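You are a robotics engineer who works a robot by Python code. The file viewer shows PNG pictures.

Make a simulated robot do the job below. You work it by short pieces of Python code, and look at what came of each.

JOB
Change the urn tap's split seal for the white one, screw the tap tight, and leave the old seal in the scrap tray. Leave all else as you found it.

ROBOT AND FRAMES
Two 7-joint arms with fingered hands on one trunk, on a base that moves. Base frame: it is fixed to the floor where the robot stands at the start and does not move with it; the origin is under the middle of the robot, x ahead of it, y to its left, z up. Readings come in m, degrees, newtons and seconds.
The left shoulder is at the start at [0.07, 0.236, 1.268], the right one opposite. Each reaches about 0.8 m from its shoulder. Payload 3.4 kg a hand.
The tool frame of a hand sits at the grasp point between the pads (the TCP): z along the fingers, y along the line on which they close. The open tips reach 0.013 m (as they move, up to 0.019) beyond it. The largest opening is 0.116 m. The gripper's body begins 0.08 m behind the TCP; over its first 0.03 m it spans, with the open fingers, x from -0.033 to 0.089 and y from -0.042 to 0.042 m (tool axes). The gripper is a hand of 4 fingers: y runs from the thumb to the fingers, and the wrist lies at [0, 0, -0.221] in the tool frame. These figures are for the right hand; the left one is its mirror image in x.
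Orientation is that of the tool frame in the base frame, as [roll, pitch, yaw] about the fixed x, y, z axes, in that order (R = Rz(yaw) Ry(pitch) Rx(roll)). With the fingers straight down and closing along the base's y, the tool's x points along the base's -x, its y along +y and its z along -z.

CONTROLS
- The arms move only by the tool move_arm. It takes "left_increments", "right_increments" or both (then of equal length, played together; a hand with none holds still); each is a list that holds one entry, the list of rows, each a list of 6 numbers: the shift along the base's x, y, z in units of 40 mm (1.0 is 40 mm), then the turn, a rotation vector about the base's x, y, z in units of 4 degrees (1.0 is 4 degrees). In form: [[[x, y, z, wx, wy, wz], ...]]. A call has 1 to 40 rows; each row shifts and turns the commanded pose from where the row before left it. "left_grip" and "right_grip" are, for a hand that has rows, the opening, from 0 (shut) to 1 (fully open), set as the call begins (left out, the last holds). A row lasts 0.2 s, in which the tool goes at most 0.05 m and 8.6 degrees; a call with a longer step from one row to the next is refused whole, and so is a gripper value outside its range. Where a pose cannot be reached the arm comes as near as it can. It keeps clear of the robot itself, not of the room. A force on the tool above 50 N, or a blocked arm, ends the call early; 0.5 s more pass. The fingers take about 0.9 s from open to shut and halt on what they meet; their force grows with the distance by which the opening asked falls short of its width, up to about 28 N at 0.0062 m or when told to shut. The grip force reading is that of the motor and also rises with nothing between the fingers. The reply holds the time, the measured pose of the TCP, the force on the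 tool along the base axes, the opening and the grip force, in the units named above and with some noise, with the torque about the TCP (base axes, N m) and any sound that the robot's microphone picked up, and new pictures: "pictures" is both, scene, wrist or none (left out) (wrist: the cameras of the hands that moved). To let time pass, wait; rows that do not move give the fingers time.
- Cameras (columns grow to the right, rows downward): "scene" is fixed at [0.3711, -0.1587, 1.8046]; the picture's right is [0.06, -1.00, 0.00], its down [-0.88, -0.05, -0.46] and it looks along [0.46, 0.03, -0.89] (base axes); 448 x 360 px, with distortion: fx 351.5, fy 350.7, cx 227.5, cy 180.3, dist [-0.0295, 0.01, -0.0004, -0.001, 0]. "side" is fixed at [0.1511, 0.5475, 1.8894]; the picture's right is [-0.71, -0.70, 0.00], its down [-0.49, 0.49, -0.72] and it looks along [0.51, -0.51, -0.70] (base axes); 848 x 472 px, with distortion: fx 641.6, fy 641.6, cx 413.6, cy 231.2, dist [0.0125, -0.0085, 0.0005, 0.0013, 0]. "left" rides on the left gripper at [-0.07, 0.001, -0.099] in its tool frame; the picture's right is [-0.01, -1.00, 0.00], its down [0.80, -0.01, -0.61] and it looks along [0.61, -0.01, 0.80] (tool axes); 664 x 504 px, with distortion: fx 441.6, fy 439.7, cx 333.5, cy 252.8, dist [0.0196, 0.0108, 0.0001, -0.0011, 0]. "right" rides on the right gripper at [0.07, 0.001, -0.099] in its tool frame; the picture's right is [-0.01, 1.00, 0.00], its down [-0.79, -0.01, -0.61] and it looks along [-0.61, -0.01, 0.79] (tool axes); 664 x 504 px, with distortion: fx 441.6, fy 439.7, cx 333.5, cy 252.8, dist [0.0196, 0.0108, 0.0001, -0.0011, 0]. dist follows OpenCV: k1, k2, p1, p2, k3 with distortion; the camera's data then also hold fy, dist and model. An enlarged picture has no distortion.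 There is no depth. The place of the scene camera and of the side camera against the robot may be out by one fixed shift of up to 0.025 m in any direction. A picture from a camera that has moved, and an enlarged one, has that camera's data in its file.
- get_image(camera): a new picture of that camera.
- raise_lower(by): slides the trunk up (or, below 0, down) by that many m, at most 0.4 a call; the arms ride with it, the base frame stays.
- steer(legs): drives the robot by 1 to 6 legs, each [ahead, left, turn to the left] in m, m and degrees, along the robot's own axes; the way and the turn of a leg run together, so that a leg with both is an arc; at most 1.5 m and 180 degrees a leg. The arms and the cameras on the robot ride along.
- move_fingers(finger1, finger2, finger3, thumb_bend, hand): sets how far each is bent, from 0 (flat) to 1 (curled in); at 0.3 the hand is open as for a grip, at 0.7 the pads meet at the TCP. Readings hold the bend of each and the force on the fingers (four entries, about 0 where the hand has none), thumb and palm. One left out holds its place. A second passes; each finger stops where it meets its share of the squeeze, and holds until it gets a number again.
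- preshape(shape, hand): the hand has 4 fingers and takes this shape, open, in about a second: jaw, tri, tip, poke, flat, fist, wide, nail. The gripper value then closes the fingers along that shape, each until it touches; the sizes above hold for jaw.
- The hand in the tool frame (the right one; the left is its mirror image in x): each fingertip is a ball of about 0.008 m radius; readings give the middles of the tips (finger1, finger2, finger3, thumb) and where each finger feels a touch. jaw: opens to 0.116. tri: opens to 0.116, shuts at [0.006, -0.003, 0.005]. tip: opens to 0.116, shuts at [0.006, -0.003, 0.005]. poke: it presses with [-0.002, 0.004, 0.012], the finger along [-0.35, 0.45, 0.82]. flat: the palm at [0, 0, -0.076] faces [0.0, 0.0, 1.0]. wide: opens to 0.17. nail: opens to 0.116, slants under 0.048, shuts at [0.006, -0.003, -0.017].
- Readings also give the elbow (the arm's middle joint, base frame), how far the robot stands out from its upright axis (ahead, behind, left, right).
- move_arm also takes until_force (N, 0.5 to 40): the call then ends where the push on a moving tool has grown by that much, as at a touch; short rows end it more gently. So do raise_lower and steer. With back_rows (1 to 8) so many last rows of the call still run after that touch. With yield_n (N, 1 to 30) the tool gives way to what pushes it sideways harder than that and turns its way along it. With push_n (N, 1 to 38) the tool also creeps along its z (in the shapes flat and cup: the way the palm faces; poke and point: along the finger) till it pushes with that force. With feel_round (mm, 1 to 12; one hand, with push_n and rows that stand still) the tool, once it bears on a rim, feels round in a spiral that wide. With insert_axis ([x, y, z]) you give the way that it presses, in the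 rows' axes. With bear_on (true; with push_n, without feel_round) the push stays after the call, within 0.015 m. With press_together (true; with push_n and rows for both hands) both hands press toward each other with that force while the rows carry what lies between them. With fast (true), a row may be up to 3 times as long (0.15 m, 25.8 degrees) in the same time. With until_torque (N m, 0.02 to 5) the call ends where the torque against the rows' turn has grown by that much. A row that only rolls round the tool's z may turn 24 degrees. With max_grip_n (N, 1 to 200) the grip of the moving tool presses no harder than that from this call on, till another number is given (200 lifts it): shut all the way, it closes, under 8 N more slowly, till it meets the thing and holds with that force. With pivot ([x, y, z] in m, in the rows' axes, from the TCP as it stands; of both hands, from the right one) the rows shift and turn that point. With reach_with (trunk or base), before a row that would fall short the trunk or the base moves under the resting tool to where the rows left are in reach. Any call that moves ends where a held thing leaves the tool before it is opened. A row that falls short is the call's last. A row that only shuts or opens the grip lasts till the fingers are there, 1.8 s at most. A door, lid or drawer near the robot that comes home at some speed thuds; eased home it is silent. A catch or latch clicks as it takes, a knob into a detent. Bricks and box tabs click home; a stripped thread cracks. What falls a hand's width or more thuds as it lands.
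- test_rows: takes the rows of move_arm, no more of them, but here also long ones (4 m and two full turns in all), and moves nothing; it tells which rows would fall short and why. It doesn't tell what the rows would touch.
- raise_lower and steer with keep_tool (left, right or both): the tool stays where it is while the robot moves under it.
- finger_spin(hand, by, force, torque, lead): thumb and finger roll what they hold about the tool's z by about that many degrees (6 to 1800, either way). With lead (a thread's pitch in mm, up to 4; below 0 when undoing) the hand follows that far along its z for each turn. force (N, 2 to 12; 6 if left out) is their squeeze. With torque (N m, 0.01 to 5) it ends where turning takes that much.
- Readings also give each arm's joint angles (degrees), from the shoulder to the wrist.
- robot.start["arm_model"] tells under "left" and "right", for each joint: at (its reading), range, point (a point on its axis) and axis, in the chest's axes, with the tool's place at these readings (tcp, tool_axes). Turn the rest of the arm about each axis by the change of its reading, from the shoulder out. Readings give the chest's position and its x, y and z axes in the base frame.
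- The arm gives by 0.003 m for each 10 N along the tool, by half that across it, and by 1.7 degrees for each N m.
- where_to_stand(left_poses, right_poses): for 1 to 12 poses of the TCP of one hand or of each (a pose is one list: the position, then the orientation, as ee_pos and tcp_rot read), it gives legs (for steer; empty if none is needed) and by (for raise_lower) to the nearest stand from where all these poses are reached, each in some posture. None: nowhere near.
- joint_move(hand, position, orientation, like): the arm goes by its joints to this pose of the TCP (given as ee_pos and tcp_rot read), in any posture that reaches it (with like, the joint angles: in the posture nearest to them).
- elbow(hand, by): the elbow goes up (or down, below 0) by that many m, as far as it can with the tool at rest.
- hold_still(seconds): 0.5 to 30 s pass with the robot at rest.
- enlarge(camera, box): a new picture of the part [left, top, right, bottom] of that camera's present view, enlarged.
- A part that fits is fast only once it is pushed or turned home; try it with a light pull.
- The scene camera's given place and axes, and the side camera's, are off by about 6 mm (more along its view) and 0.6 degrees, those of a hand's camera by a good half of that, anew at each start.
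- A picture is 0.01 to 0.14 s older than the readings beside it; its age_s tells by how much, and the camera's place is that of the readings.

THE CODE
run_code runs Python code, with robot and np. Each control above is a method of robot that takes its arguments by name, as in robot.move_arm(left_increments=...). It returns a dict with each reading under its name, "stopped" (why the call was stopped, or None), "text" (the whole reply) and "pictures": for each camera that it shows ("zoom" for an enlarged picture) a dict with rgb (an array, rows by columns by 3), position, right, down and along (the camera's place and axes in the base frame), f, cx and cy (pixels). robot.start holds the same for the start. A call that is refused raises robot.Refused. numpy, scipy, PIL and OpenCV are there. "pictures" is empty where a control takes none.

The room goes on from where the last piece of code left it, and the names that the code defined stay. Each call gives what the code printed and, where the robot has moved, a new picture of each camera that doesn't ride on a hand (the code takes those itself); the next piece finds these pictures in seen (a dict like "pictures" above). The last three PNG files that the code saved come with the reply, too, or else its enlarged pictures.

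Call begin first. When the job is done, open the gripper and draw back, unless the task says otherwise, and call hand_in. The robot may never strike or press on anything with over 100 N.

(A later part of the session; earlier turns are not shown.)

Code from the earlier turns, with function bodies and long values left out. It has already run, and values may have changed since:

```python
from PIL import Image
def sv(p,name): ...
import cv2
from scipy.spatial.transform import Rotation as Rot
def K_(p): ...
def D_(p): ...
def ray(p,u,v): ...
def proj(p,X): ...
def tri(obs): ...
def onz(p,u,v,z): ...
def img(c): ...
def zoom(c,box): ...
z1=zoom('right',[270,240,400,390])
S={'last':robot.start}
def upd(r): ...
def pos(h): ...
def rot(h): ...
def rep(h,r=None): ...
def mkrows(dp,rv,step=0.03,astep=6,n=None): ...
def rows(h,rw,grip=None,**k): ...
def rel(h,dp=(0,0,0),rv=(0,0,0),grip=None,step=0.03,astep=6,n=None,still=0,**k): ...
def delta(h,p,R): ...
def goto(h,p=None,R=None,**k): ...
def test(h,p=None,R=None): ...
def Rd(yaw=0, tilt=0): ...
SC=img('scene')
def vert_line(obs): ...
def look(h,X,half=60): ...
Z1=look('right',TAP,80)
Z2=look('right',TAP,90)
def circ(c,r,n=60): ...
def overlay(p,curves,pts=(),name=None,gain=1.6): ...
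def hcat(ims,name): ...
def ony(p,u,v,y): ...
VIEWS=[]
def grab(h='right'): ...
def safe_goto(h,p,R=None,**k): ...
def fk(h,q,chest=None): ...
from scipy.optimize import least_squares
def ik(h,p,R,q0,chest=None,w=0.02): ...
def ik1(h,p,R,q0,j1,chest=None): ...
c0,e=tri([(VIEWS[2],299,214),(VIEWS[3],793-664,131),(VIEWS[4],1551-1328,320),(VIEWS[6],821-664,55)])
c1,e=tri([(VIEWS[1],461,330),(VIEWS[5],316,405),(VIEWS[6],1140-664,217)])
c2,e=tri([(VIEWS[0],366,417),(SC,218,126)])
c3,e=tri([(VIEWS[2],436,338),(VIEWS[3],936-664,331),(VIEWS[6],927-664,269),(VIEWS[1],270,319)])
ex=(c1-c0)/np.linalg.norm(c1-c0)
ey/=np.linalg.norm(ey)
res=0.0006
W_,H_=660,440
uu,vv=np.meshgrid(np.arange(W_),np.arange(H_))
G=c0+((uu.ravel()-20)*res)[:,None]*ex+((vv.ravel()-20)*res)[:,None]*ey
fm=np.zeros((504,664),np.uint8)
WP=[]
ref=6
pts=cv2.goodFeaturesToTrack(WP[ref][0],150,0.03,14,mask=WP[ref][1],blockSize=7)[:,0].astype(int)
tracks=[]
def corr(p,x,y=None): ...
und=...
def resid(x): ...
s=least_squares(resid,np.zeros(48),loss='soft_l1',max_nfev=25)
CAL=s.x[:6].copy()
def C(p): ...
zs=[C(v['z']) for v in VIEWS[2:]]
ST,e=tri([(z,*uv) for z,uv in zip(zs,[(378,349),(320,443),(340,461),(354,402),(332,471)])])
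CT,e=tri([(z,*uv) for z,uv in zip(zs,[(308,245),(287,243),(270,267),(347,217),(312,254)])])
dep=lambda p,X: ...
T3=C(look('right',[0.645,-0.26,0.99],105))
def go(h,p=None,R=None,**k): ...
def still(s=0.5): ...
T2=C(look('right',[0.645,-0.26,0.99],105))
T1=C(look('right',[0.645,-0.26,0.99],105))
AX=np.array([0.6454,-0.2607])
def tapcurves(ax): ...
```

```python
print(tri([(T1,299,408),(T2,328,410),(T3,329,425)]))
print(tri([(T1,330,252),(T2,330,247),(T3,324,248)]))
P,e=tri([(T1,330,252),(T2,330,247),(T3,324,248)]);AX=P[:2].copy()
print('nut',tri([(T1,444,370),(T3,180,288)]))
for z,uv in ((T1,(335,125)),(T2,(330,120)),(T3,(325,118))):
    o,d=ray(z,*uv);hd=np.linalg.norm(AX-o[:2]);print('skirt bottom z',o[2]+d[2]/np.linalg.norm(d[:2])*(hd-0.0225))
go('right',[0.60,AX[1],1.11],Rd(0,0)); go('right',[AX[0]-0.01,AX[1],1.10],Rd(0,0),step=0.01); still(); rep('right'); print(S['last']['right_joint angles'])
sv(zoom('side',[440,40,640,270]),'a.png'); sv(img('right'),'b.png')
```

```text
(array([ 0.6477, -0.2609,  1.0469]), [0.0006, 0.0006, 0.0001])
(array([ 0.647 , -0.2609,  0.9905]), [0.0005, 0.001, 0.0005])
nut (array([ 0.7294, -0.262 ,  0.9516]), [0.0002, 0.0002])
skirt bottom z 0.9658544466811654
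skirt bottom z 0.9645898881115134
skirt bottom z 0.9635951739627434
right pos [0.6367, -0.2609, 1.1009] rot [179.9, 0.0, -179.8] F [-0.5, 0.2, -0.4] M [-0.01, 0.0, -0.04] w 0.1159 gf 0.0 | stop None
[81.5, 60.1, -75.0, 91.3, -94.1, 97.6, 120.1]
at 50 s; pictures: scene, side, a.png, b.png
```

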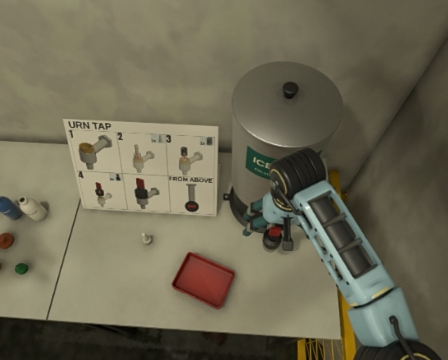

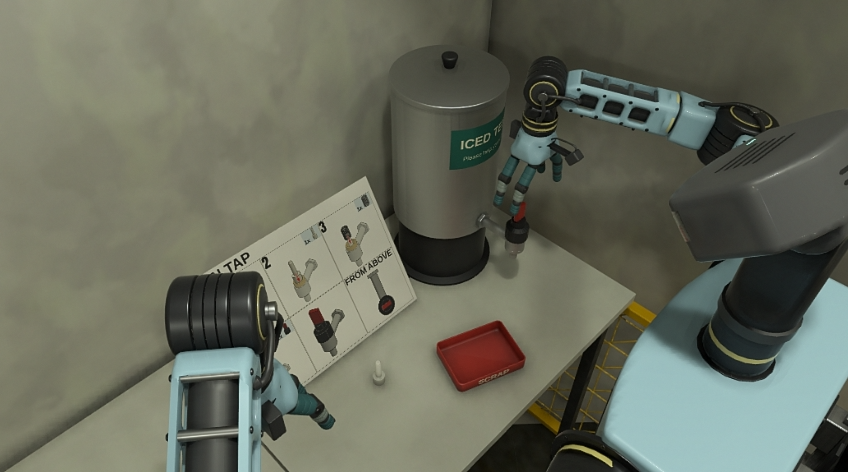

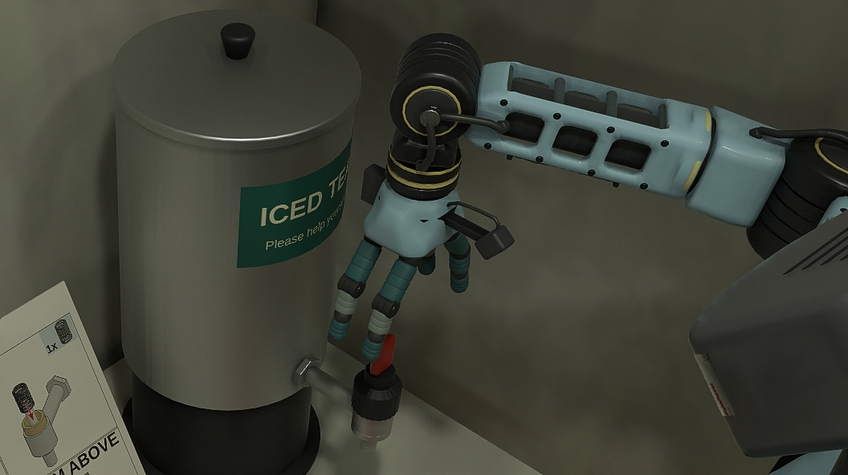

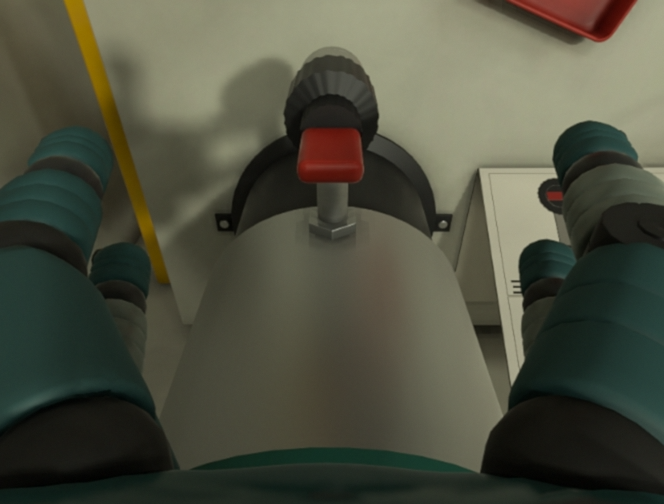

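```python
AX=np.array([0.6470,-0.2610])
go('right',[*AX,1.09],Rd(-35),grip=0.62,step=0.01); still(); rep('right'); print(S['last']['right_joint angles'],S['last']['right_fingertips'])
go('right',[*AX,1.03],Rd(-35),step=0.01,until_force=4); still(); rep('right')
go('right',[*AX,0.985],Rd(-35),step=0.005,until_force=4); still(); rep('right')
sv(zoom('side',[465,170,575,270]),'a.png'); p=C(img('right')); overlay(p,tapcurves(AX),[],'b.png')
```

```text
right pos [0.6461, -0.2596, 1.0892] rot [-179.9, -0.3, 144.9] F [0.2, -0.3, 0.3] M [-0.01, -0.02, 0.0] w 0.0714 gf 0.1 | stop None
[79.9, 58.0, -74.3, 88.0, -95.4, 97.0, 154.1] [[0.0189, 0.0431, 0.0053], [-0.0185, 0.0425, 0.005], [-0.0192, -0.0448, 0.005], [0.0191, -0.0431, 0.0043]]
right pos [0.6475, -0.2613, 1.0308] rot [179.9, 0.0, 145.0] F [0.1, 0.4, 0.1] M [0.02, 0.02, 0.02] w 0.0715 gf 0.0 | stop None
right pos [0.6474, -0.2619, 0.9827] rot [179.9, 0.0, 145.0] F [-0.5, 0.0, 0.0] M [0.03, -0.01, -0.01] w 0.0715 gf 0.1 | stop None
at 59 s; pictures: scene, side, a.png, b.png
```

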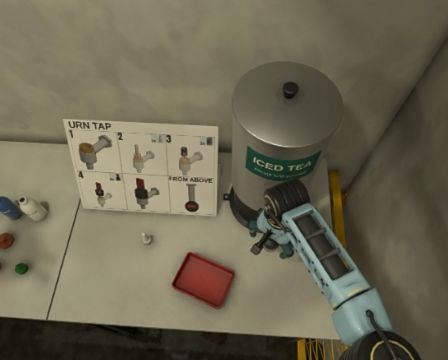

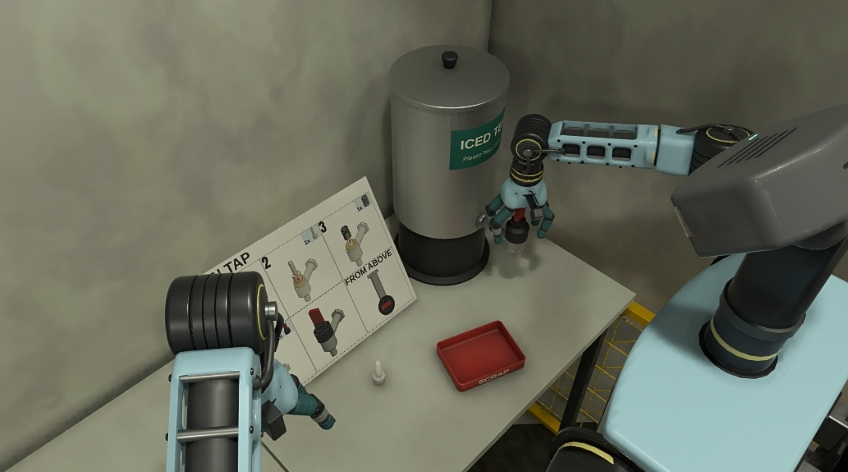

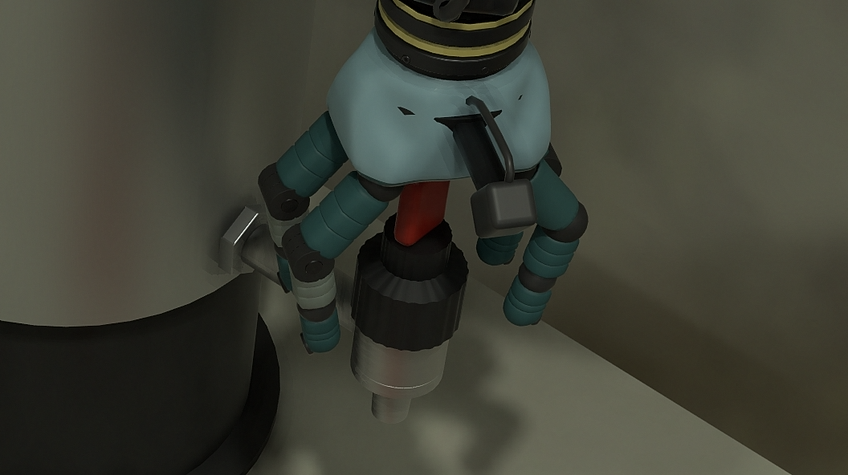

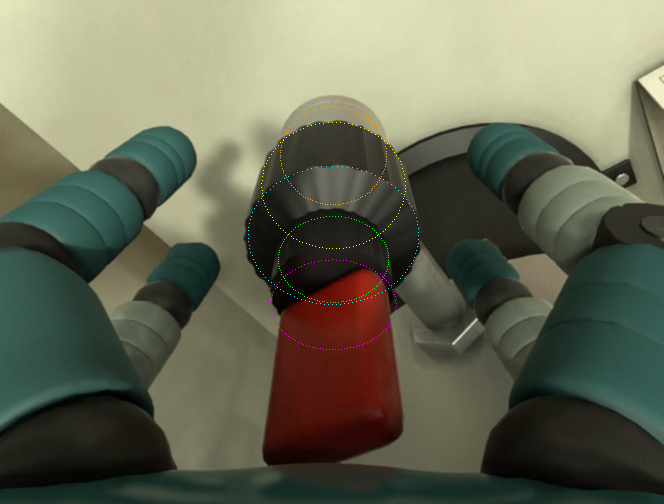

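```python
def fine(h,p,R,tol=0.0005,n=4,**k):
    for i in range(n):
        dp,rv=delta(h,p,R)
        if np.linalg.norm(dp)<tol and np.linalg.norm(rv)<0.35: break
        if np.linalg.norm(dp)>0.012: raise RuntimeError('fine: too far %s'%dp)
        r=rel(h,dp*0.85,rv*0.85,n=1,still=2,**k)
        if r['stopped']: raise RuntimeError(r['stopped'])
def fing(h):
    d=S['last'];print('  tips',d[h+'_fingertips'],'ff',d[h+'_finger forces'],'bend',d[h+'_bend'])
fine('right',[*AX,0.986],Rd(-35)); rep('right')
r=rel('right',grip=0.0,n=1,still=4,max_grip_n=10); rep('right'); fing('right'); print(r['text'])
sv(zoom('side',[465,170,575,270]),'a.png'); p=C(img('right')); overlay(p,tapcurves(AX),[],'b.png')
```

```text
right pos [0.6459, -0.2599, 0.9852] rot [-180.0, -0.1, 145.0] F [-0.2, -0.8, -0.1] M [-0.01, 0.01, -0.01] w 0.0715 gf 0.1 | stop None
right pos [0.6462, -0.2603, 0.985] rot [180.0, 0.0, 145.1] F [-0.4, -0.6, 0.3] M [-0.05, -0.03, 0.05] w 0.0254 gf 10.0 | stop None
  tips [[0.019, 0.0189, 0.0038], [-0.0197, 0.0224, 0.0046], [-0.0189, -0.0238, 0.0042], [0.0192, -0.0186, 0.0039]] ff [8.1, 10.0, 9.4, 0.0, 9.0, 0.0] bend [0.63, 0.6, 0.6, 0.62]
t: 64.7
left_ee_pos: [0.4777, 0.4203, 1.2547]
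left_tcp_rot: [-179.9, -0.1, -179.9]
left_ft_force: [-0.4, -0.2, 0.9]
left_mean force: [-0.12, 0.07, 0.2]
left_moment: [-0.01, -0.03, -0.01]
left_grip_width: 0.1162
left_grip_force: 0.1
left_shape: jaw
left_bend: [0.3, 0.3, 0.3, 0.3]
left_finger forces: [0.0, 0.0, 0.0, 0.0, 0.0, 0.0]
left_fingertips: [[-0.0187, 0.0662, 0.0054], [0.019, 0.0662, 0.0048], [0.0187, -0.0659, 0.005], [-0.0186, -0.066, 0.0051]]
left_joint angles: [134.1, 82.9, -102.9, 118.9, -69.3, 114.1, -50.1]
left_elbow: [0.2457, 0.5763, 1.3414]
right_ee_pos: [0.6462, -0.2603, 0.985]
right_tcp_rot: [180.0, 0.0, 145.1]
right_ft_force: [-0.4, -0.6, 0.3]
right_mean force: [0.03, -0.05, 0.12]
right_moment: [-0.05, -0.03, 0.05]
right_grip_width: 0.0254
right_grip_force: 10.0
right_shape: jaw
right_bend: [0.63, 0.6, 0.6, 0.62]
right_finger forces: [8.1, 10.0, 9.4, 0.0, 9.0, 0.0]
right_fingertips: [[0.019, 0.0189, 0.0038], [-0.0197, 0.0224, 0.0046], [-0.0189, -0.0238, 0.0042], [0.0192, -0.0186, 0.0039]]
right_touch: [[0.014, 0.0147, 0.0041], [-0.0155, 0.0183, 0.0056], [-0.0156, -0.0188, 0.004], [0.0147, -0.0139, 0.0046]]
right_joint angles: [69.4, 56.6, -78.6, 85.3, -100.8, 83.0, 153.1]
right_elbow: [0.3664, -0.3785, 1.2509]
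right joints allow a turn about the tool's z of: [20.0, -320.0]
trunk travel left (down, up): [-0.809, 0.131]
robot x, y, heading: [0.1296, 0.0717, 0.0]
stands out: [0.573, 0.263, 0.569, 0.515]
chest position: [0.1332, 0.0699, 1.3047]
chest axes: [[1.0, 0.0014, -0.0023], [-0.0014, 1.0, 0.0], [0.0023, 0.0, 1.0]]
at 65 s; pictures: scene, side, a.png, b.png
```

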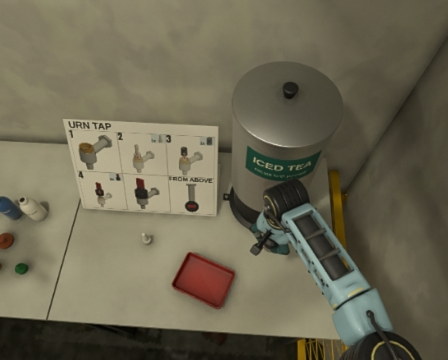

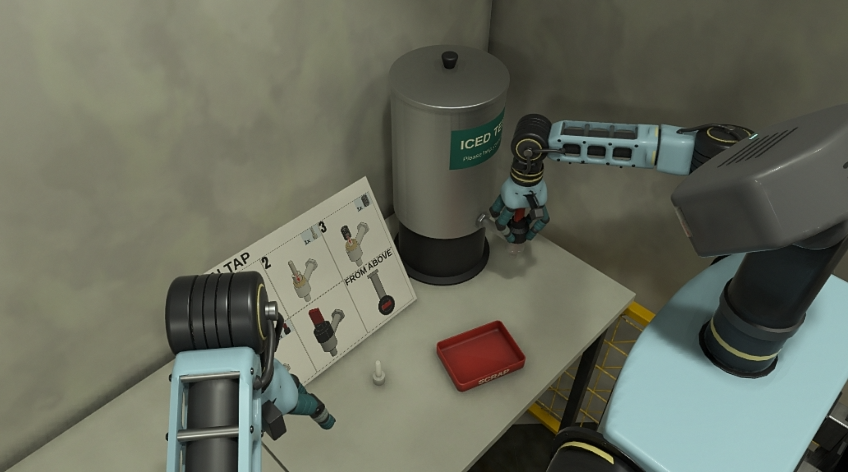

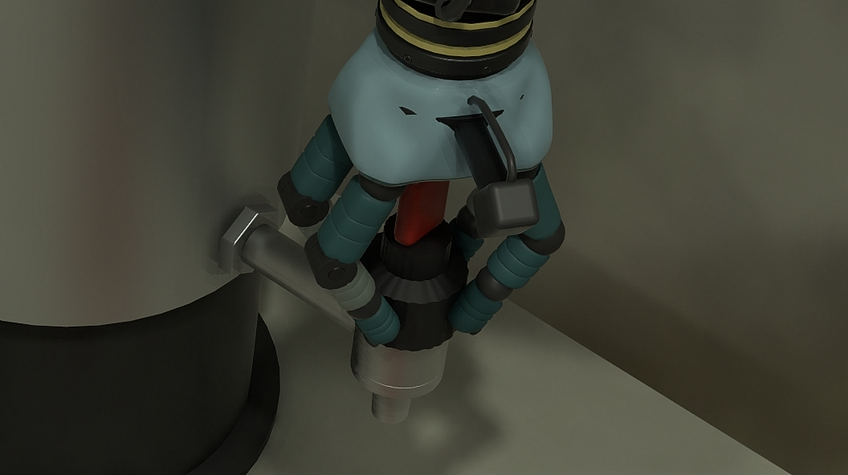

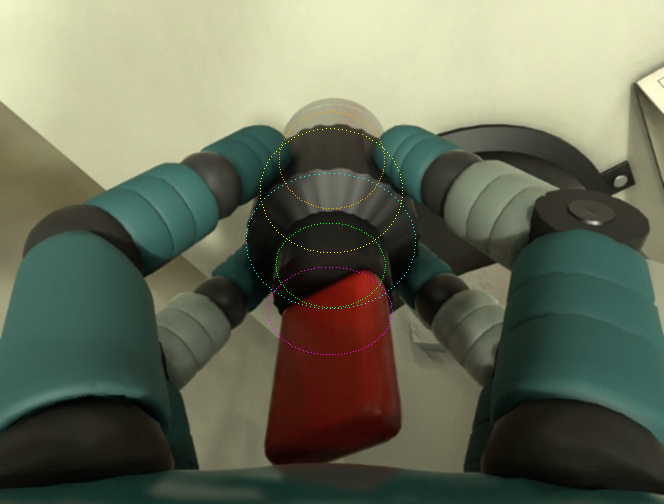

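```python
def tipcenter(h):
    t=np.array(S['last'][h+'_fingertips']);A=np.c_[2*t[:,:2],np.ones(4)];s=np.linalg.lstsq(A,(t[:,:2]**2).sum(1),rcond=None)[0]
    c=np.r_[s[:2],t[:,2].mean()];return c,pos(h)+rot(h).apply(c),np.sqrt(s[2]+s[0]**2+s[1]**2)
def yaw(h='right'):
    v=rot(h).apply([-1,0,0]);return np.degrees(np.arctan2(v[1],v[0]))
print(tipcenter('right'))
AX=tipcenter('right')[1][:2]
rel('right',grip=0.45,n=1,still=1)
fine('right',[*AX,0.9855],Rd(-35)); rep('right')
rel('right',grip=0.0,n=1,still=3,max_grip_n=200); rep('right'); fing('right');print(tipcenter('right'))
for i in range(3):
    r=rel('right',rv=[0,0,6],astep=2,still=2,until_torque=1.2); rep('right'); fing('right'); print(r.get('sound'),[k for k in r if 'sound' in k or 'hear' in k])
    if r['stopped']: break
p=C(img('right')); overlay(p,[],[],'b.png')
```

```text
(array([-0.0025, -0.0002,  0.0041]), array([ 0.6481, -0.2619,  0.9809]), np.float64(0.028585293638473366))
right pos [0.6476, -0.2635, 0.9851] rot [179.9, 0.0, 145.0] F [1.1, -0.2, -0.5] M [0.0, -0.03, -0.01] w 0.0523 gf 0.0 | stop None
right pos [0.6472, -0.2617, 0.9838] rot [179.8, 0.1, 145.1] F [-0.5, 0.9, -2.4] M [0.03, -0.01, 0.13] w 0.0273 gf 27.9 | stop None
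  tips [[0.0183, 0.0195, 0.0042], [-0.0194, 0.0203, 0.0037], [-0.0191, -0.0195, 0.004], [0.0179, -0.0175, 0.0038]] ff [27.1, 26.2, 24.8, 0.1, 25.7, 0.0] bend [0.62, 0.62, 0.62, 0.61]
(array([-0.0013,  0.0008,  0.0039]), array([ 0.6488, -0.2617,  0.9799]), np.float64(0.026805691273648253))
right pos [0.6476, -0.2617, 0.9838] rot [179.9, 0.1, 150.3] F [1.5, 1.6, -1.8] M [-0.01, -0.07, -0.34] w 0.0267 gf 28.0 | stop None
  tips [[0.0183, 0.0195, 0.0042], [-0.019, 0.0191, 0.0046], [-0.0191, -0.0195, 0.004], [0.0209, -0.018, 0.0028]] ff [23.6, 30.6, 20.0, 0.0, 27.5, 0.1] bend [0.62, 0.63, 0.62, 0.61]
None []
right pos [0.6476, -0.2617, 0.9839] rot [179.9, 0.2, 156.3] F [1.7, 1.7, -0.6] M [-0.01, -0.08, -0.35] w 0.0267 gf 28.5 | stop None
  tips [[0.0183, 0.0195, 0.0042], [-0.019, 0.0191, 0.0046], [-0.0191, -0.0195, 0.004], [0.0209, -0.018, 0.0028]] ff [23.8, 30.6, 20.4, 0.0, 27.3, 0.0] bend [0.62, 0.63, 0.62, 0.61]
None []
right pos [0.6475, -0.2617, 0.9839] rot [179.8, 0.1, 162.5] F [1.8, 1.7, -1.1] M [0.03, -0.07, -0.25] w 0.0268 gf 27.8 | stop None
  tips [[0.0183, 0.0195, 0.0042], [-0.019, 0.0191, 0.0046], [-0.0191, -0.0195, 0.004], [0.0209, -0.018, 0.0028]] ff [24.4, 31.0, 22.3, 0.0, 28.3, 0.0] bend [0.62, 0.63, 0.62, 0.61]
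None []
at 76 s; pictures: scene, side, b.png
```

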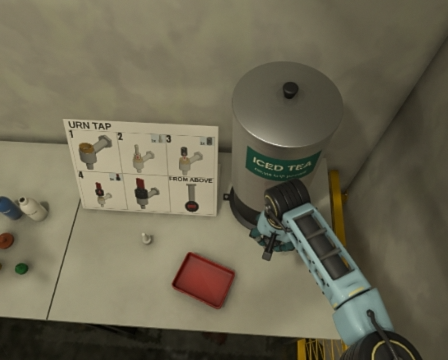

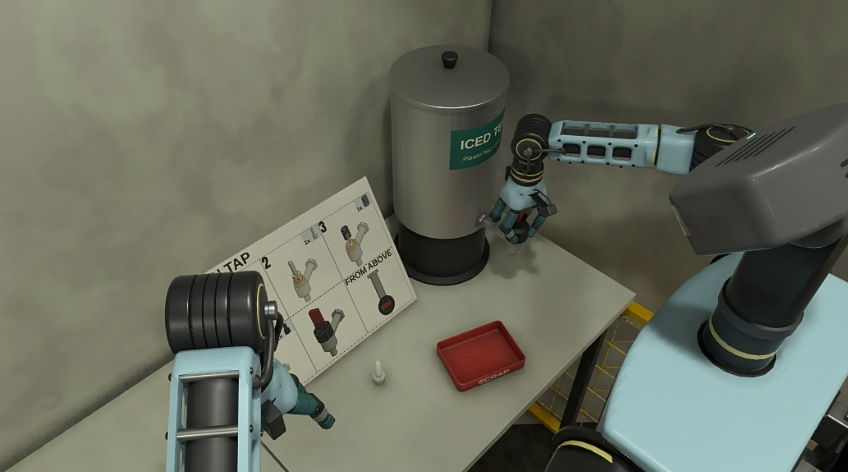

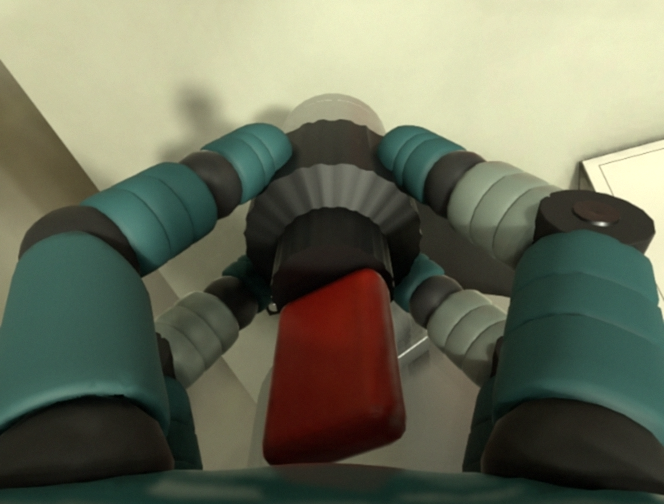

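```python
def mf(h='right'): return np.array(S['last'].get(h+'_mean force'),float)
def short(h='right'):
    d=S['last'];print('yaw %.1f'%yaw(h),'pos',d[h+'_ee_pos'],'mF',d.get(h+'_mean force'),'M',d[h+'_moment'],'w',d[h+'_grip_width'],'gf',d[h+'_grip_force'],d['stopped'] or '',[l for l in d['text'].split('\n') if 'sound' in l.lower() or 'click' in l.lower() or 'heard' in l.lower()] or '')
for i in range(6):
    r=rel('right',rv=[0,0,14.5],astep=4,still=3,until_torque=0.8); short()
    if r['stopped'] or np.linalg.norm(mf())>10: break
sv(zoom('side',[440,120,600,270]),'a.png'); p=C(img('right')); overlay(p,[],[],'b.png')
```

```text
yaw -2.5 pos [0.6474, -0.2617, 0.984] mF [1.93, 1.11, -0.37] M [-0.03, -0.03, -0.04] w 0.0267 gf 27.7  
yaw 11.8 pos [0.6478, -0.2623, 0.9843] mF [-0.32, 1.02, -0.35] M [-0.04, -0.01, -0.01] w 0.0263 gf 19.8  
yaw 26.3 pos [0.6478, -0.2624, 0.9843] mF [-1.27, 0.58, -0.17] M [-0.03, -0.01, -0.04] w 0.0263 gf 20.1  
yaw 41.0 pos [0.6477, -0.2622, 0.9842] mF [2.17, 1.09, -0.07] M [-0.04, -0.06, 0.06] w 0.0263 gf 27.8  
yaw 55.1 pos [0.6476, -0.2623, 0.9845] mF [2.05, 0.72, 0.08] M [-0.06, -0.03, -0.08] w 0.0261 gf 22.1  
yaw 69.8 pos [0.6477, -0.2623, 0.9846] mF [0.45, 0.53, -0.15] M [-0.07, -0.04, -0.03] w 0.0255 gf 20.7
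at 88 s; pictures: scene, side, a.png, b.png
```

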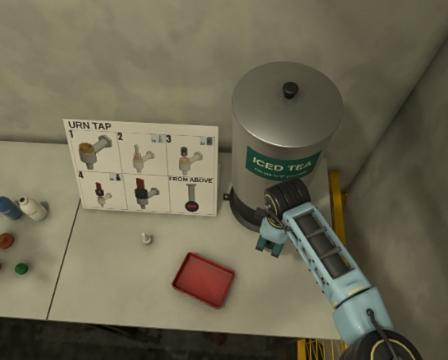

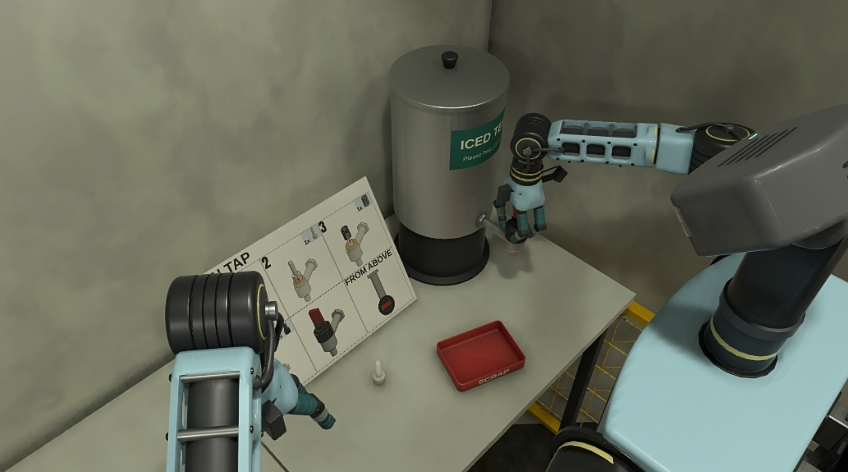

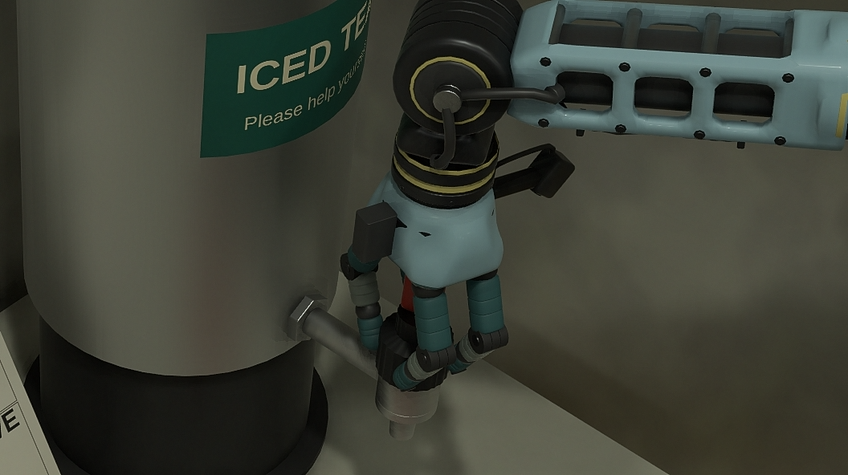

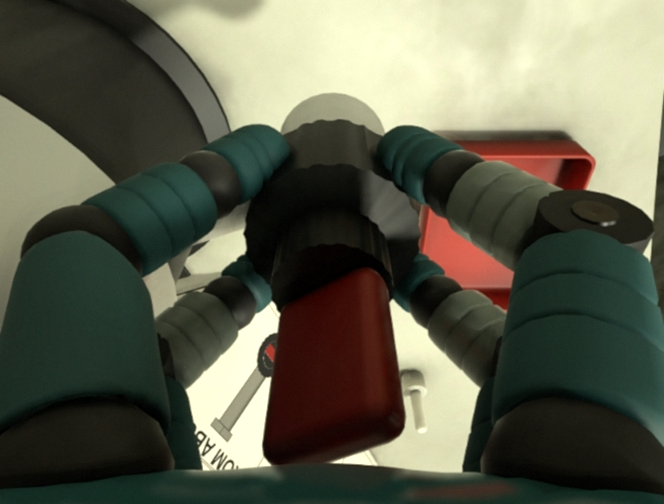

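```python
TH=103.  # degrees undone so far
r=rel('right',dp=[0,0,0.0015],n=2,still=3); short()
pulled=mf()[2]
r=rel('right',dp=[0,0,-0.0015],n=2,still=2); short()
def regrip(y,z,gn=200):
    rel('right',grip=0.5,n=1,still=1)
    go('right',[*AX,z],Rd(y),astep=8); fine('right',[*AX,z],Rd(y),tol=0.0007,n=3)
    rel('right',grip=0.0,n=1,still=3,max_grip_n=gn); short(); print('  centre',tipcenter('right'))
AX=np.array([0.6480,-0.2620])
if pulled<-2:
    regrip(-35,0.9865,18)
    r=rel('right',dp=[0,0,0.001],n=1,still=3); short(); y0=yaw()
    for i in range(7):
        r=rel('right',dp=[0,0,0.000125],rv=[0,0,15],astep=4,still=3,until_torque=0.6); short()
        if r['stopped'] or np.linalg.norm(mf())>10: break
    TH+=yaw()-y0; print(TH)
sv(zoom('side',[465,170,575,270]),'a.png'); p=C(img('right')); overlay(p,[],[],'b.png')
```

```text
yaw 69.7 pos [0.6477, -0.2624, 0.9846] mF [0.88, 1.01, -2.6] M [-0.03, -0.04, -0.06] w 0.0261 gf 27.8  
yaw 69.7 pos [0.6476, -0.2624, 0.9845] mF [2.05, 0.97, 0.07] M [-0.05, -0.05, -0.02] w 0.026 gf 27.7  
yaw -35.3 pos [0.6487, -0.2618, 0.9866] mF [-0.18, -0.22, 0.17] M [0.01, -0.08, 0.0] w 0.028 gf 18.2  
  centre (array([-0.    , -0.0009,  0.0042]), array([ 0.6482, -0.2626,  0.9824]), np.float64(0.02836671209375899))
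yaw -35.3 pos [0.6488, -0.2618, 0.9868] mF [-0.89, 0.55, -1.44] M [-0.01, -0.02, -0.02] w 0.0279 gf 18.0  
yaw -20.3 pos [0.6486, -0.2618, 0.9869] mF [1.47, 0.78, 0.03] M [0.03, -0.06, -0.04] w 0.0279 gf 17.9  
yaw -5.1 pos [0.6484, -0.2619, 0.9869] mF [2.54, 0.64, 0.02] M [0.02, -0.08, -0.05] w 0.0286 gf 17.8  
yaw 9.8 pos [0.6483, -0.2618, 0.9869] mF [1.25, 0.36, 0.09] M [-0.01, 0.01, -0.01] w 0.0277 gf 17.5  
yaw 24.7 pos [0.6484, -0.262, 0.987] mF [-0.51, -0.29, 0.12] M [-0.02, 0.01, -0.01] w 0.0277 gf 18.1  
yaw 39.9 pos [0.6484, -0.2621, 0.9871] mF [-0.95, -0.17, -0.01] M [0.0, -0.02, -0.08] w 0.0277 gf 17.9  
yaw 55.0 pos [0.6474, -0.263, 0.9855] mF [-0.44, 0.07, -0.11] M [0.0, -0.03, -0.05] w 0.0277 gf 18.0  
yaw 69.7 pos [0.6474, -0.2631, 0.9856] mF [-0.92, 0.14, -0.12] M [-0.06, 0.01, -0.02] w 0.0276 gf 17.9  
208.00000000000006
at 114 s; pictures: scene, side, a.png, b.png
```

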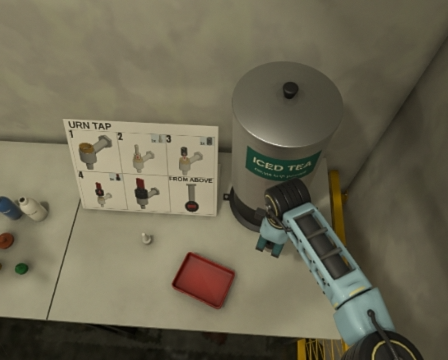

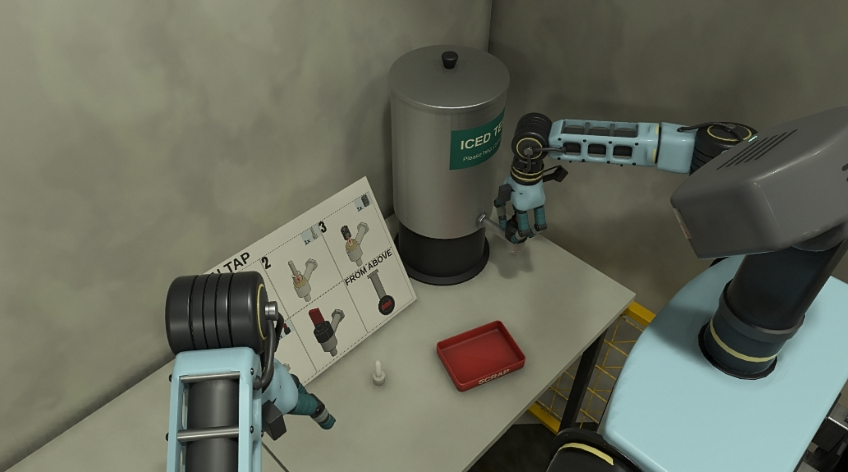

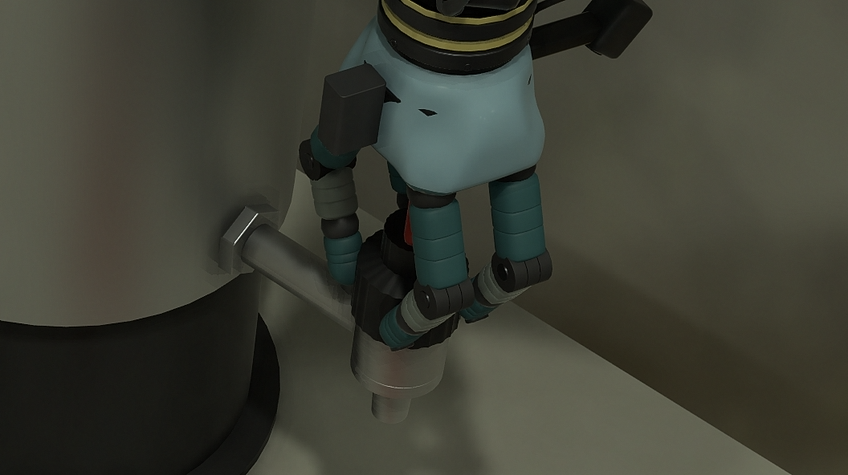

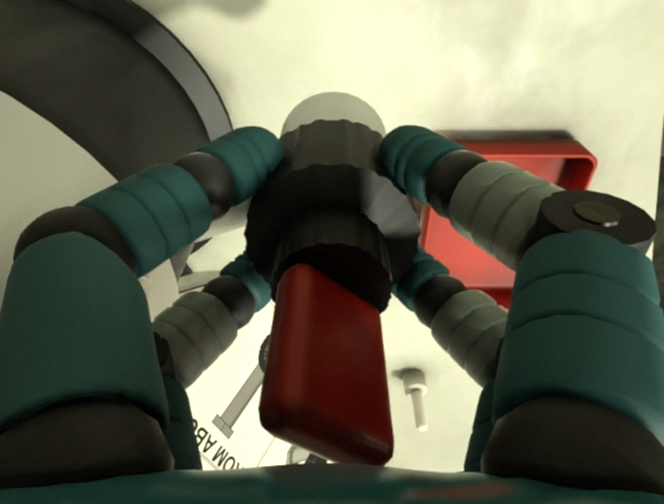

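```python
for i in range(3):
    r=rel('right',dp=[0,0,0.001],n=1,still=3); short()
    if mf()[2]<-4: break
sv(zoom('side',[465,170,575,270]),'a.png'); p=C(img('right')); overlay(p,[],[],'b.png')
```

```text
yaw 69.6 pos [0.6474, -0.2631, 0.9857] mF [-1.34, 0.59, -2.26] M [-0.01, 0.02, 0.0] w 0.0276 gf 18.4  
yaw 69.6 pos [0.6475, -0.2631, 0.9858] mF [-1.68, 0.95, -5.53] M [0.0, 0.02, -0.06] w 0.0276 gf 17.5
at 116 s; pictures: scene, side, a.png, b.png
```

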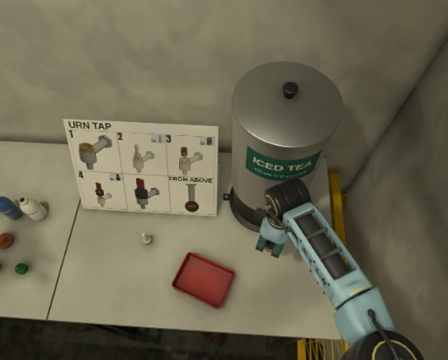

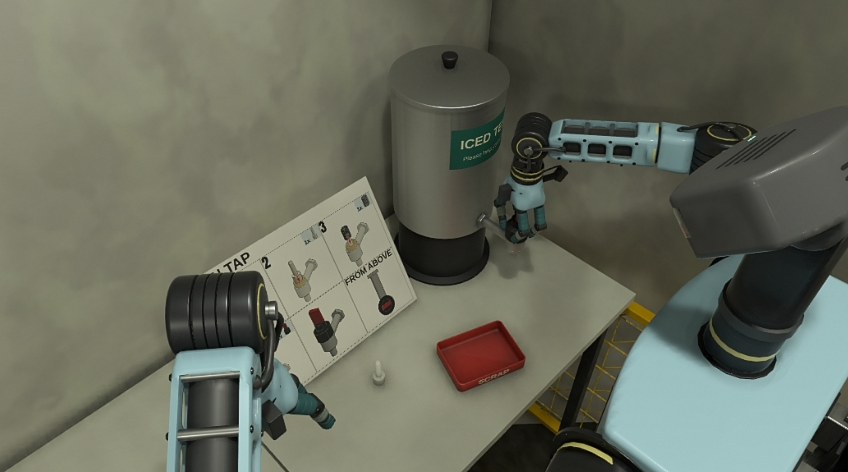

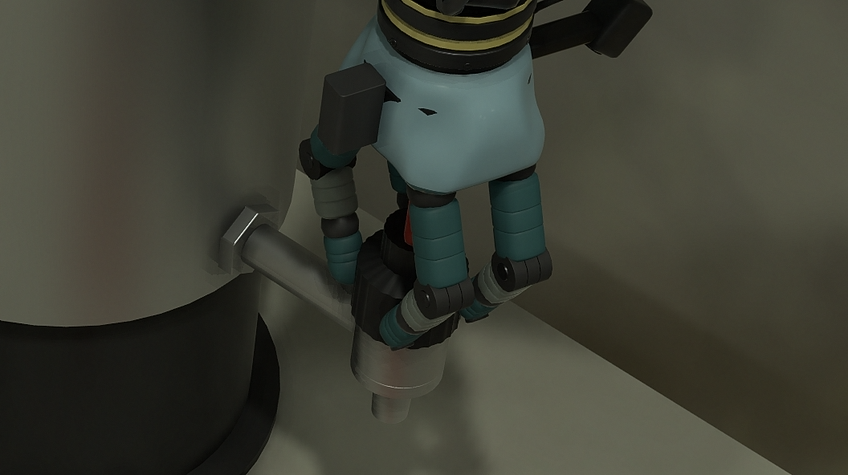

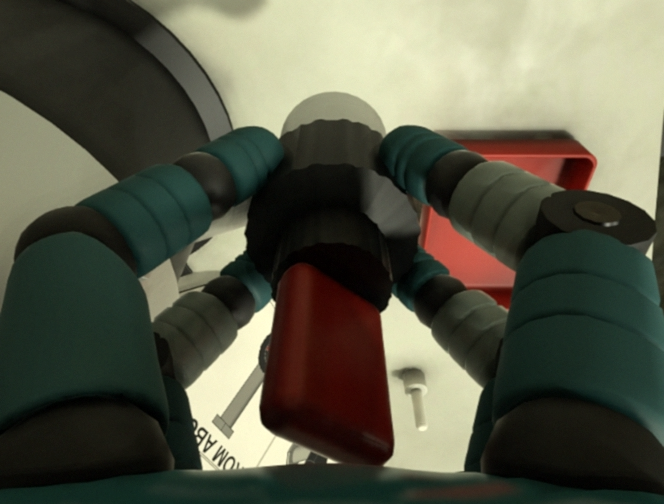

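```python
rel('right',dp=[0,0,-0.002],n=2,still=1)
def stroke(z):
    global TH
    regrip(-35,z,18); y0=yaw(); t0=TH
    for i in range(7):
        r=rel('right',dp=[0,0,0.000125],rv=[0,0,15],astep=4,still=1,until_torque=0.6); TH=t0+yaw()-y0
        if r['stopped']: short(); return 'stop'
        r=rel('right',dp=[0,0,0.0018],n=1,still=3); print('TH %.0f'%TH,end=' ');short()
        if mf()[2]>-1.5:
            r=rel('right',dp=[0,0,0.0012],n=1,still=3); short()
            if mf()[2]>-1.5: return 'free'
            rel('right',dp=[0,0,-0.0018],n=1,still=1)
        else: rel('right',dp=[0,0,-0.0018],n=1,still=1)
    return 'held'
st=stroke(0.987);print(st)
sv(zoom('side',[465,170,575,270]),'a.png'); p=C(img('right')); overlay(p,[],[],'b.png')
```

```text
yaw -35.2 pos [0.6477, -0.2624, 0.986] mF [-0.51, -0.37, 0.14] M [0.0, -0.02, 0.01] w 0.0269 gf 12.3  
  centre (array([-0.0016, -0.0005,  0.0036]), array([ 0.6487, -0.2637,  0.9824]), np.float64(0.02758213600402066))
TH 223 yaw -20.4 pos [0.6476, -0.2623, 0.9862] mF [-1.63, -1.64, -1.74] M [-0.04, -0.03, -0.06] w 0.0264 gf 17.9  
TH 238 yaw -5.2 pos [0.6474, -0.2625, 0.9863] mF [-1.32, -1.74, -1.58] M [0.02, -0.06, -0.02] w 0.0264 gf 18.1  
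TH 253 yaw 9.9 pos [0.6473, -0.2626, 0.9864] mF [-3.96, -3.42, -1.82] M [0.0, -0.03, -0.01] w 0.0264 gf 18.1  
TH 268 yaw 24.8 pos [0.6465, -0.2622, 0.9858] mF [-3.81, -3.85, -3.29] M [-0.03, -0.06, -0.07] w 0.0264 gf 17.9  
TH 283 yaw 39.7 pos [0.6464, -0.2625, 0.9859] mF [-3.58, -3.98, -3.99] M [-0.04, -0.04, -0.05] w 0.0264 gf 17.7  
TH 298 yaw 54.6 pos [0.6472, -0.2624, 0.9863] mF [-3.28, -4.22, -3.19] M [-0.04, 0.02, -0.01] w 0.0263 gf 18.1  
TH 313 yaw 69.7 pos [0.6474, -0.2626, 0.9863] mF [-3.38, -4.06, -2.22] M [-0.05, 0.04, -0.07] w 0.0267 gf 18.3  
held
at 152 s; pictures: scene, side, a.png, b.png
```

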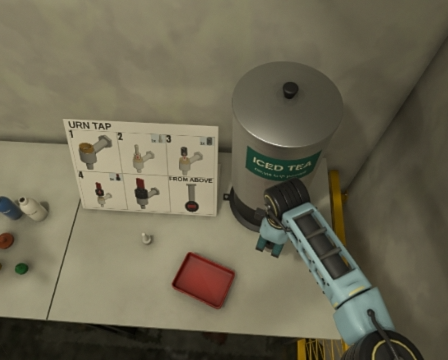

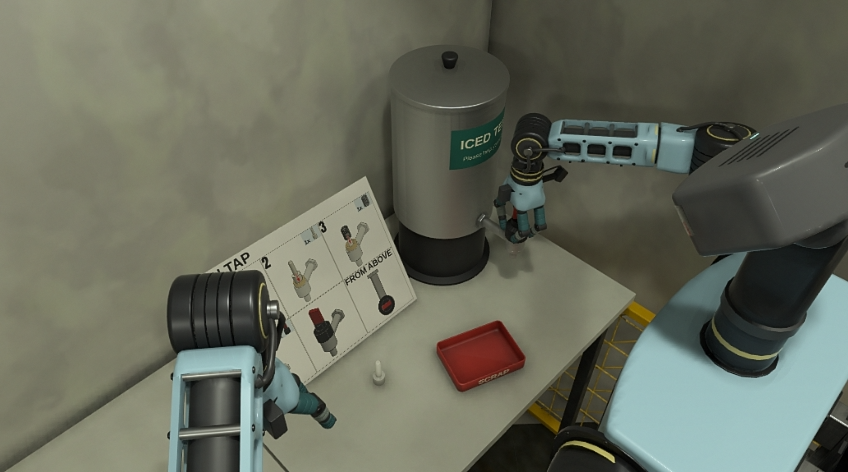

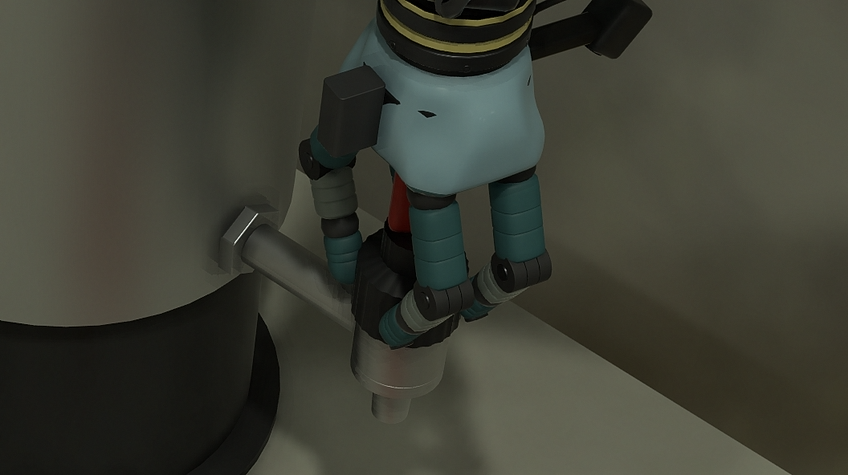

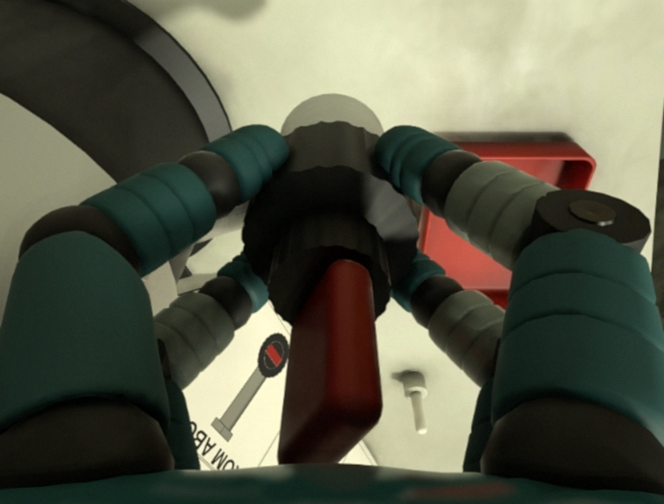

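```python
AX=np.array([0.6475,-0.2627])
st=stroke(0.9885);print(st)
sv(zoom('side',[465,170,575,270]),'a.png'); p=C(img('right')); overlay(p,[],[],'b.png')
```

```text
yaw -35.0 pos [0.6482, -0.2634, 0.9881] mF [0.17, 0.18, 0.18] M [0.02, -0.05, -0.02] w 0.0286 gf 15.6  
  centre (array([-0.0004,  0.001 ,  0.0039]), array([ 0.649 , -0.2629,  0.9842]), np.float64(0.027628590559642743))
TH 328 yaw -20.2 pos [0.6475, -0.2618, 0.9886] mF [-1.1, 0.19, -1.97] M [-0.01, 0.0, -0.04] w 0.0281 gf 17.8  
TH 343 yaw -5.0 pos [0.6475, -0.2619, 0.9886] mF [0.01, 0.87, -2.21] M [0.02, -0.02, -0.05] w 0.0282 gf 18.2  
TH 358 yaw 10.0 pos [0.6474, -0.2618, 0.9887] mF [2.69, 0.16, -1.89] M [0.0, -0.08, -0.03] w 0.0282 gf 18.0  
TH 373 yaw 24.8 pos [0.6473, -0.2618, 0.9889] mF [2.65, 2.52, -1.84] M [-0.02, -0.02, -0.03] w 0.0281 gf 18.0  
TH 388 yaw 39.9 pos [0.6475, -0.2618, 0.9889] mF [0.82, 2.79, -2.95] M [-0.04, 0.05, -0.01] w 0.0281 gf 18.1  
TH 403 yaw 54.8 pos [0.6474, -0.2616, 0.9889] mF [2.85, 2.47, -2.45] M [0.05, -0.03, -0.02] w 0.0281 gf 18.1  
TH 418 yaw 69.8 pos [0.6474, -0.2621, 0.9886] mF [3.39, 0.81, -2.47] M [0.03, 0.01, -0.04] w 0.0278 gf 18.0  
held
at 191 s; pictures: scene, side, a.png, b.png
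```

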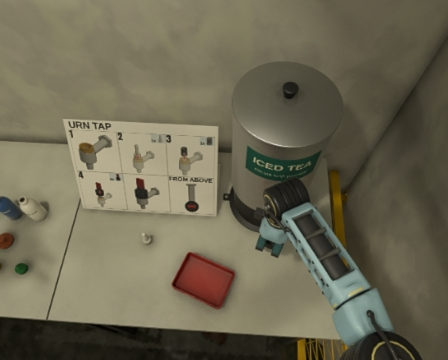

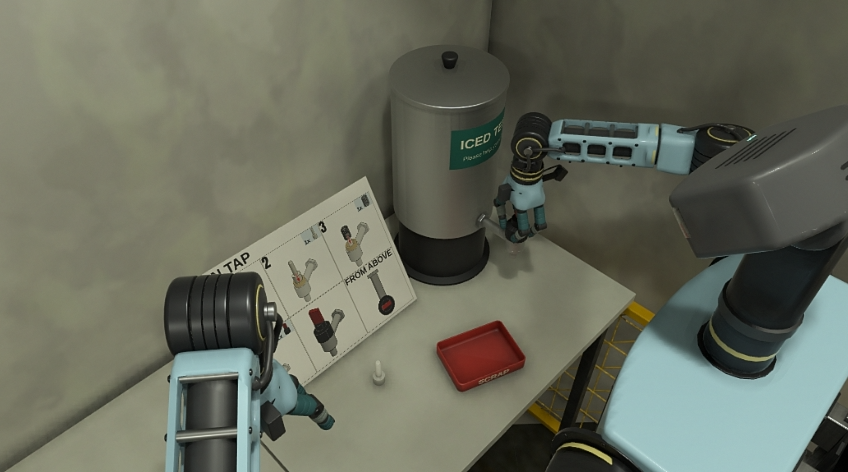

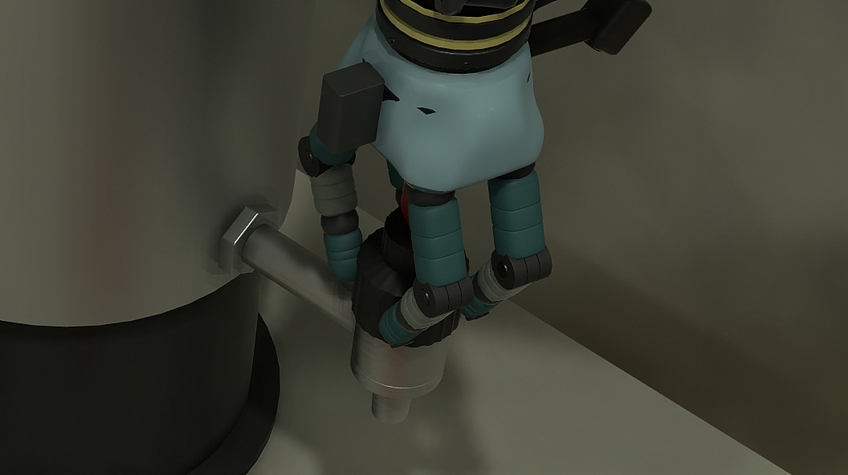

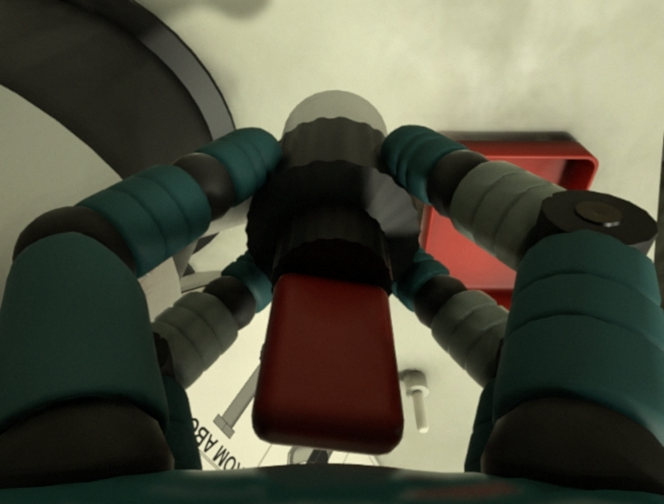

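```python
AX=np.array([0.6477,-0.2623])
st=stroke(0.9885);print(st)
if st=='held': st=stroke(0.989);print(st)
sv(zoom('side',[465,170,575,270]),'a.png'); p=C(img('right')); overlay(p,[],[],'b.png')
```

```text
yaw -34.9 pos [0.6493, -0.2616, 0.9857] mF [-0.1, -0.03, 0.04] M [-0.01, -0.01, 0.03] w 0.0283 gf 12.7  
  centre (array([0.0002, 0.0001, 0.0035]), array([ 0.6492, -0.2614,  0.9822]), np.float64(0.027415723203747397))
TH 433 yaw -20.0 pos [0.6493, -0.2615, 0.986] mF [-1.94, 0.26, -4.29] M [0.0, 0.01, 0.01] w 0.028 gf 18.2  
TH 448 yaw -4.9 pos [0.6492, -0.2613, 0.9862] mF [-1.81, 0.63, -4.22] M [-0.04, -0.02, -0.01] w 0.0278 gf 18.0  
TH 463 yaw 10.0 pos [0.6487, -0.261, 0.9868] mF [-2.89, 0.31, -4.35] M [0.02, -0.04, 0.01] w 0.0278 gf 18.0  
TH 478 yaw 25.0 pos [0.6487, -0.261, 0.9869] mF [-3.34, 0.44, -4.1] M [0.03, -0.05, 0.01] w 0.0271 gf 18.4  
TH 493 yaw 40.1 pos [0.6485, -0.261, 0.9871] mF [-1.96, 0.93, -4.51] M [0.02, -0.03, 0.0] w 0.0274 gf 18.2  
TH 508 yaw 54.8 pos [0.6485, -0.2611, 0.9871] mF [-2.37, 0.8, -3.96] M [0.03, 0.03, -0.1] w 0.0276 gf 17.9  
TH 523 yaw 70.1 pos [0.6484, -0.261, 0.9871] mF [-3.18, 0.77, -2.41] M [0.03, 0.0, 0.0] w 0.0276 gf 18.3  
held
yaw -34.8 pos [0.6474, -0.2618, 0.9886] mF [-0.05, -0.09, 0.04] M [-0.01, -0.04, -0.01] w 0.0281 gf 17.7  
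  centre (array([-0.0007,  0.0004,  0.004 ]), array([ 0.6482, -0.2619,  0.9845]), np.float64(0.02841820851034149))
TH 537 yaw -20.3 pos [0.6474, -0.2619, 0.9889] mF [-1.69, 0.64, -4.1] M [0.02, -0.06, -0.03] w 0.0284 gf 17.5  
TH 552 yaw -5.5 pos [0.6475, -0.2618, 0.989] mF [-1.5, 0.7, -4.48] M [-0.01, -0.01, -0.05] w 0.0288 gf 18.2  
TH 567 yaw 9.8 pos [0.6486, -0.2618, 0.9903] mF [-1.52, 0.89, -4.3] M [-0.05, 0.01, -0.05] w 0.028 gf 18.5  
TH 582 yaw 24.9 pos [0.6487, -0.2619, 0.9903] mF [-1.32, 0.38, -4.79] M [0.0, -0.02, -0.06] w 0.028 gf 18.2  
TH 597 yaw 39.8 pos [0.6487, -0.262, 0.9905] mF [-1.5, 0.74, -4.83] M [-0.04, -0.01, -0.06] w 0.0278 gf 18.1  
TH 612 yaw 54.7 pos [0.6488, -0.2619, 0.9904] mF [-1.25, 0.44, -2.19] M [-0.05, 0.01, -0.04] w 0.0278 gf 17.9  
TH 627 yaw 69.8 pos [0.6489, -0.2621, 0.9904] mF [-1.04, 0.51, -2.46] M [-0.06, 0.03, -0.01] w 0.0279 gf 17.9  
held
at 264 s; pictures: scene, side, a.png, b.png
```

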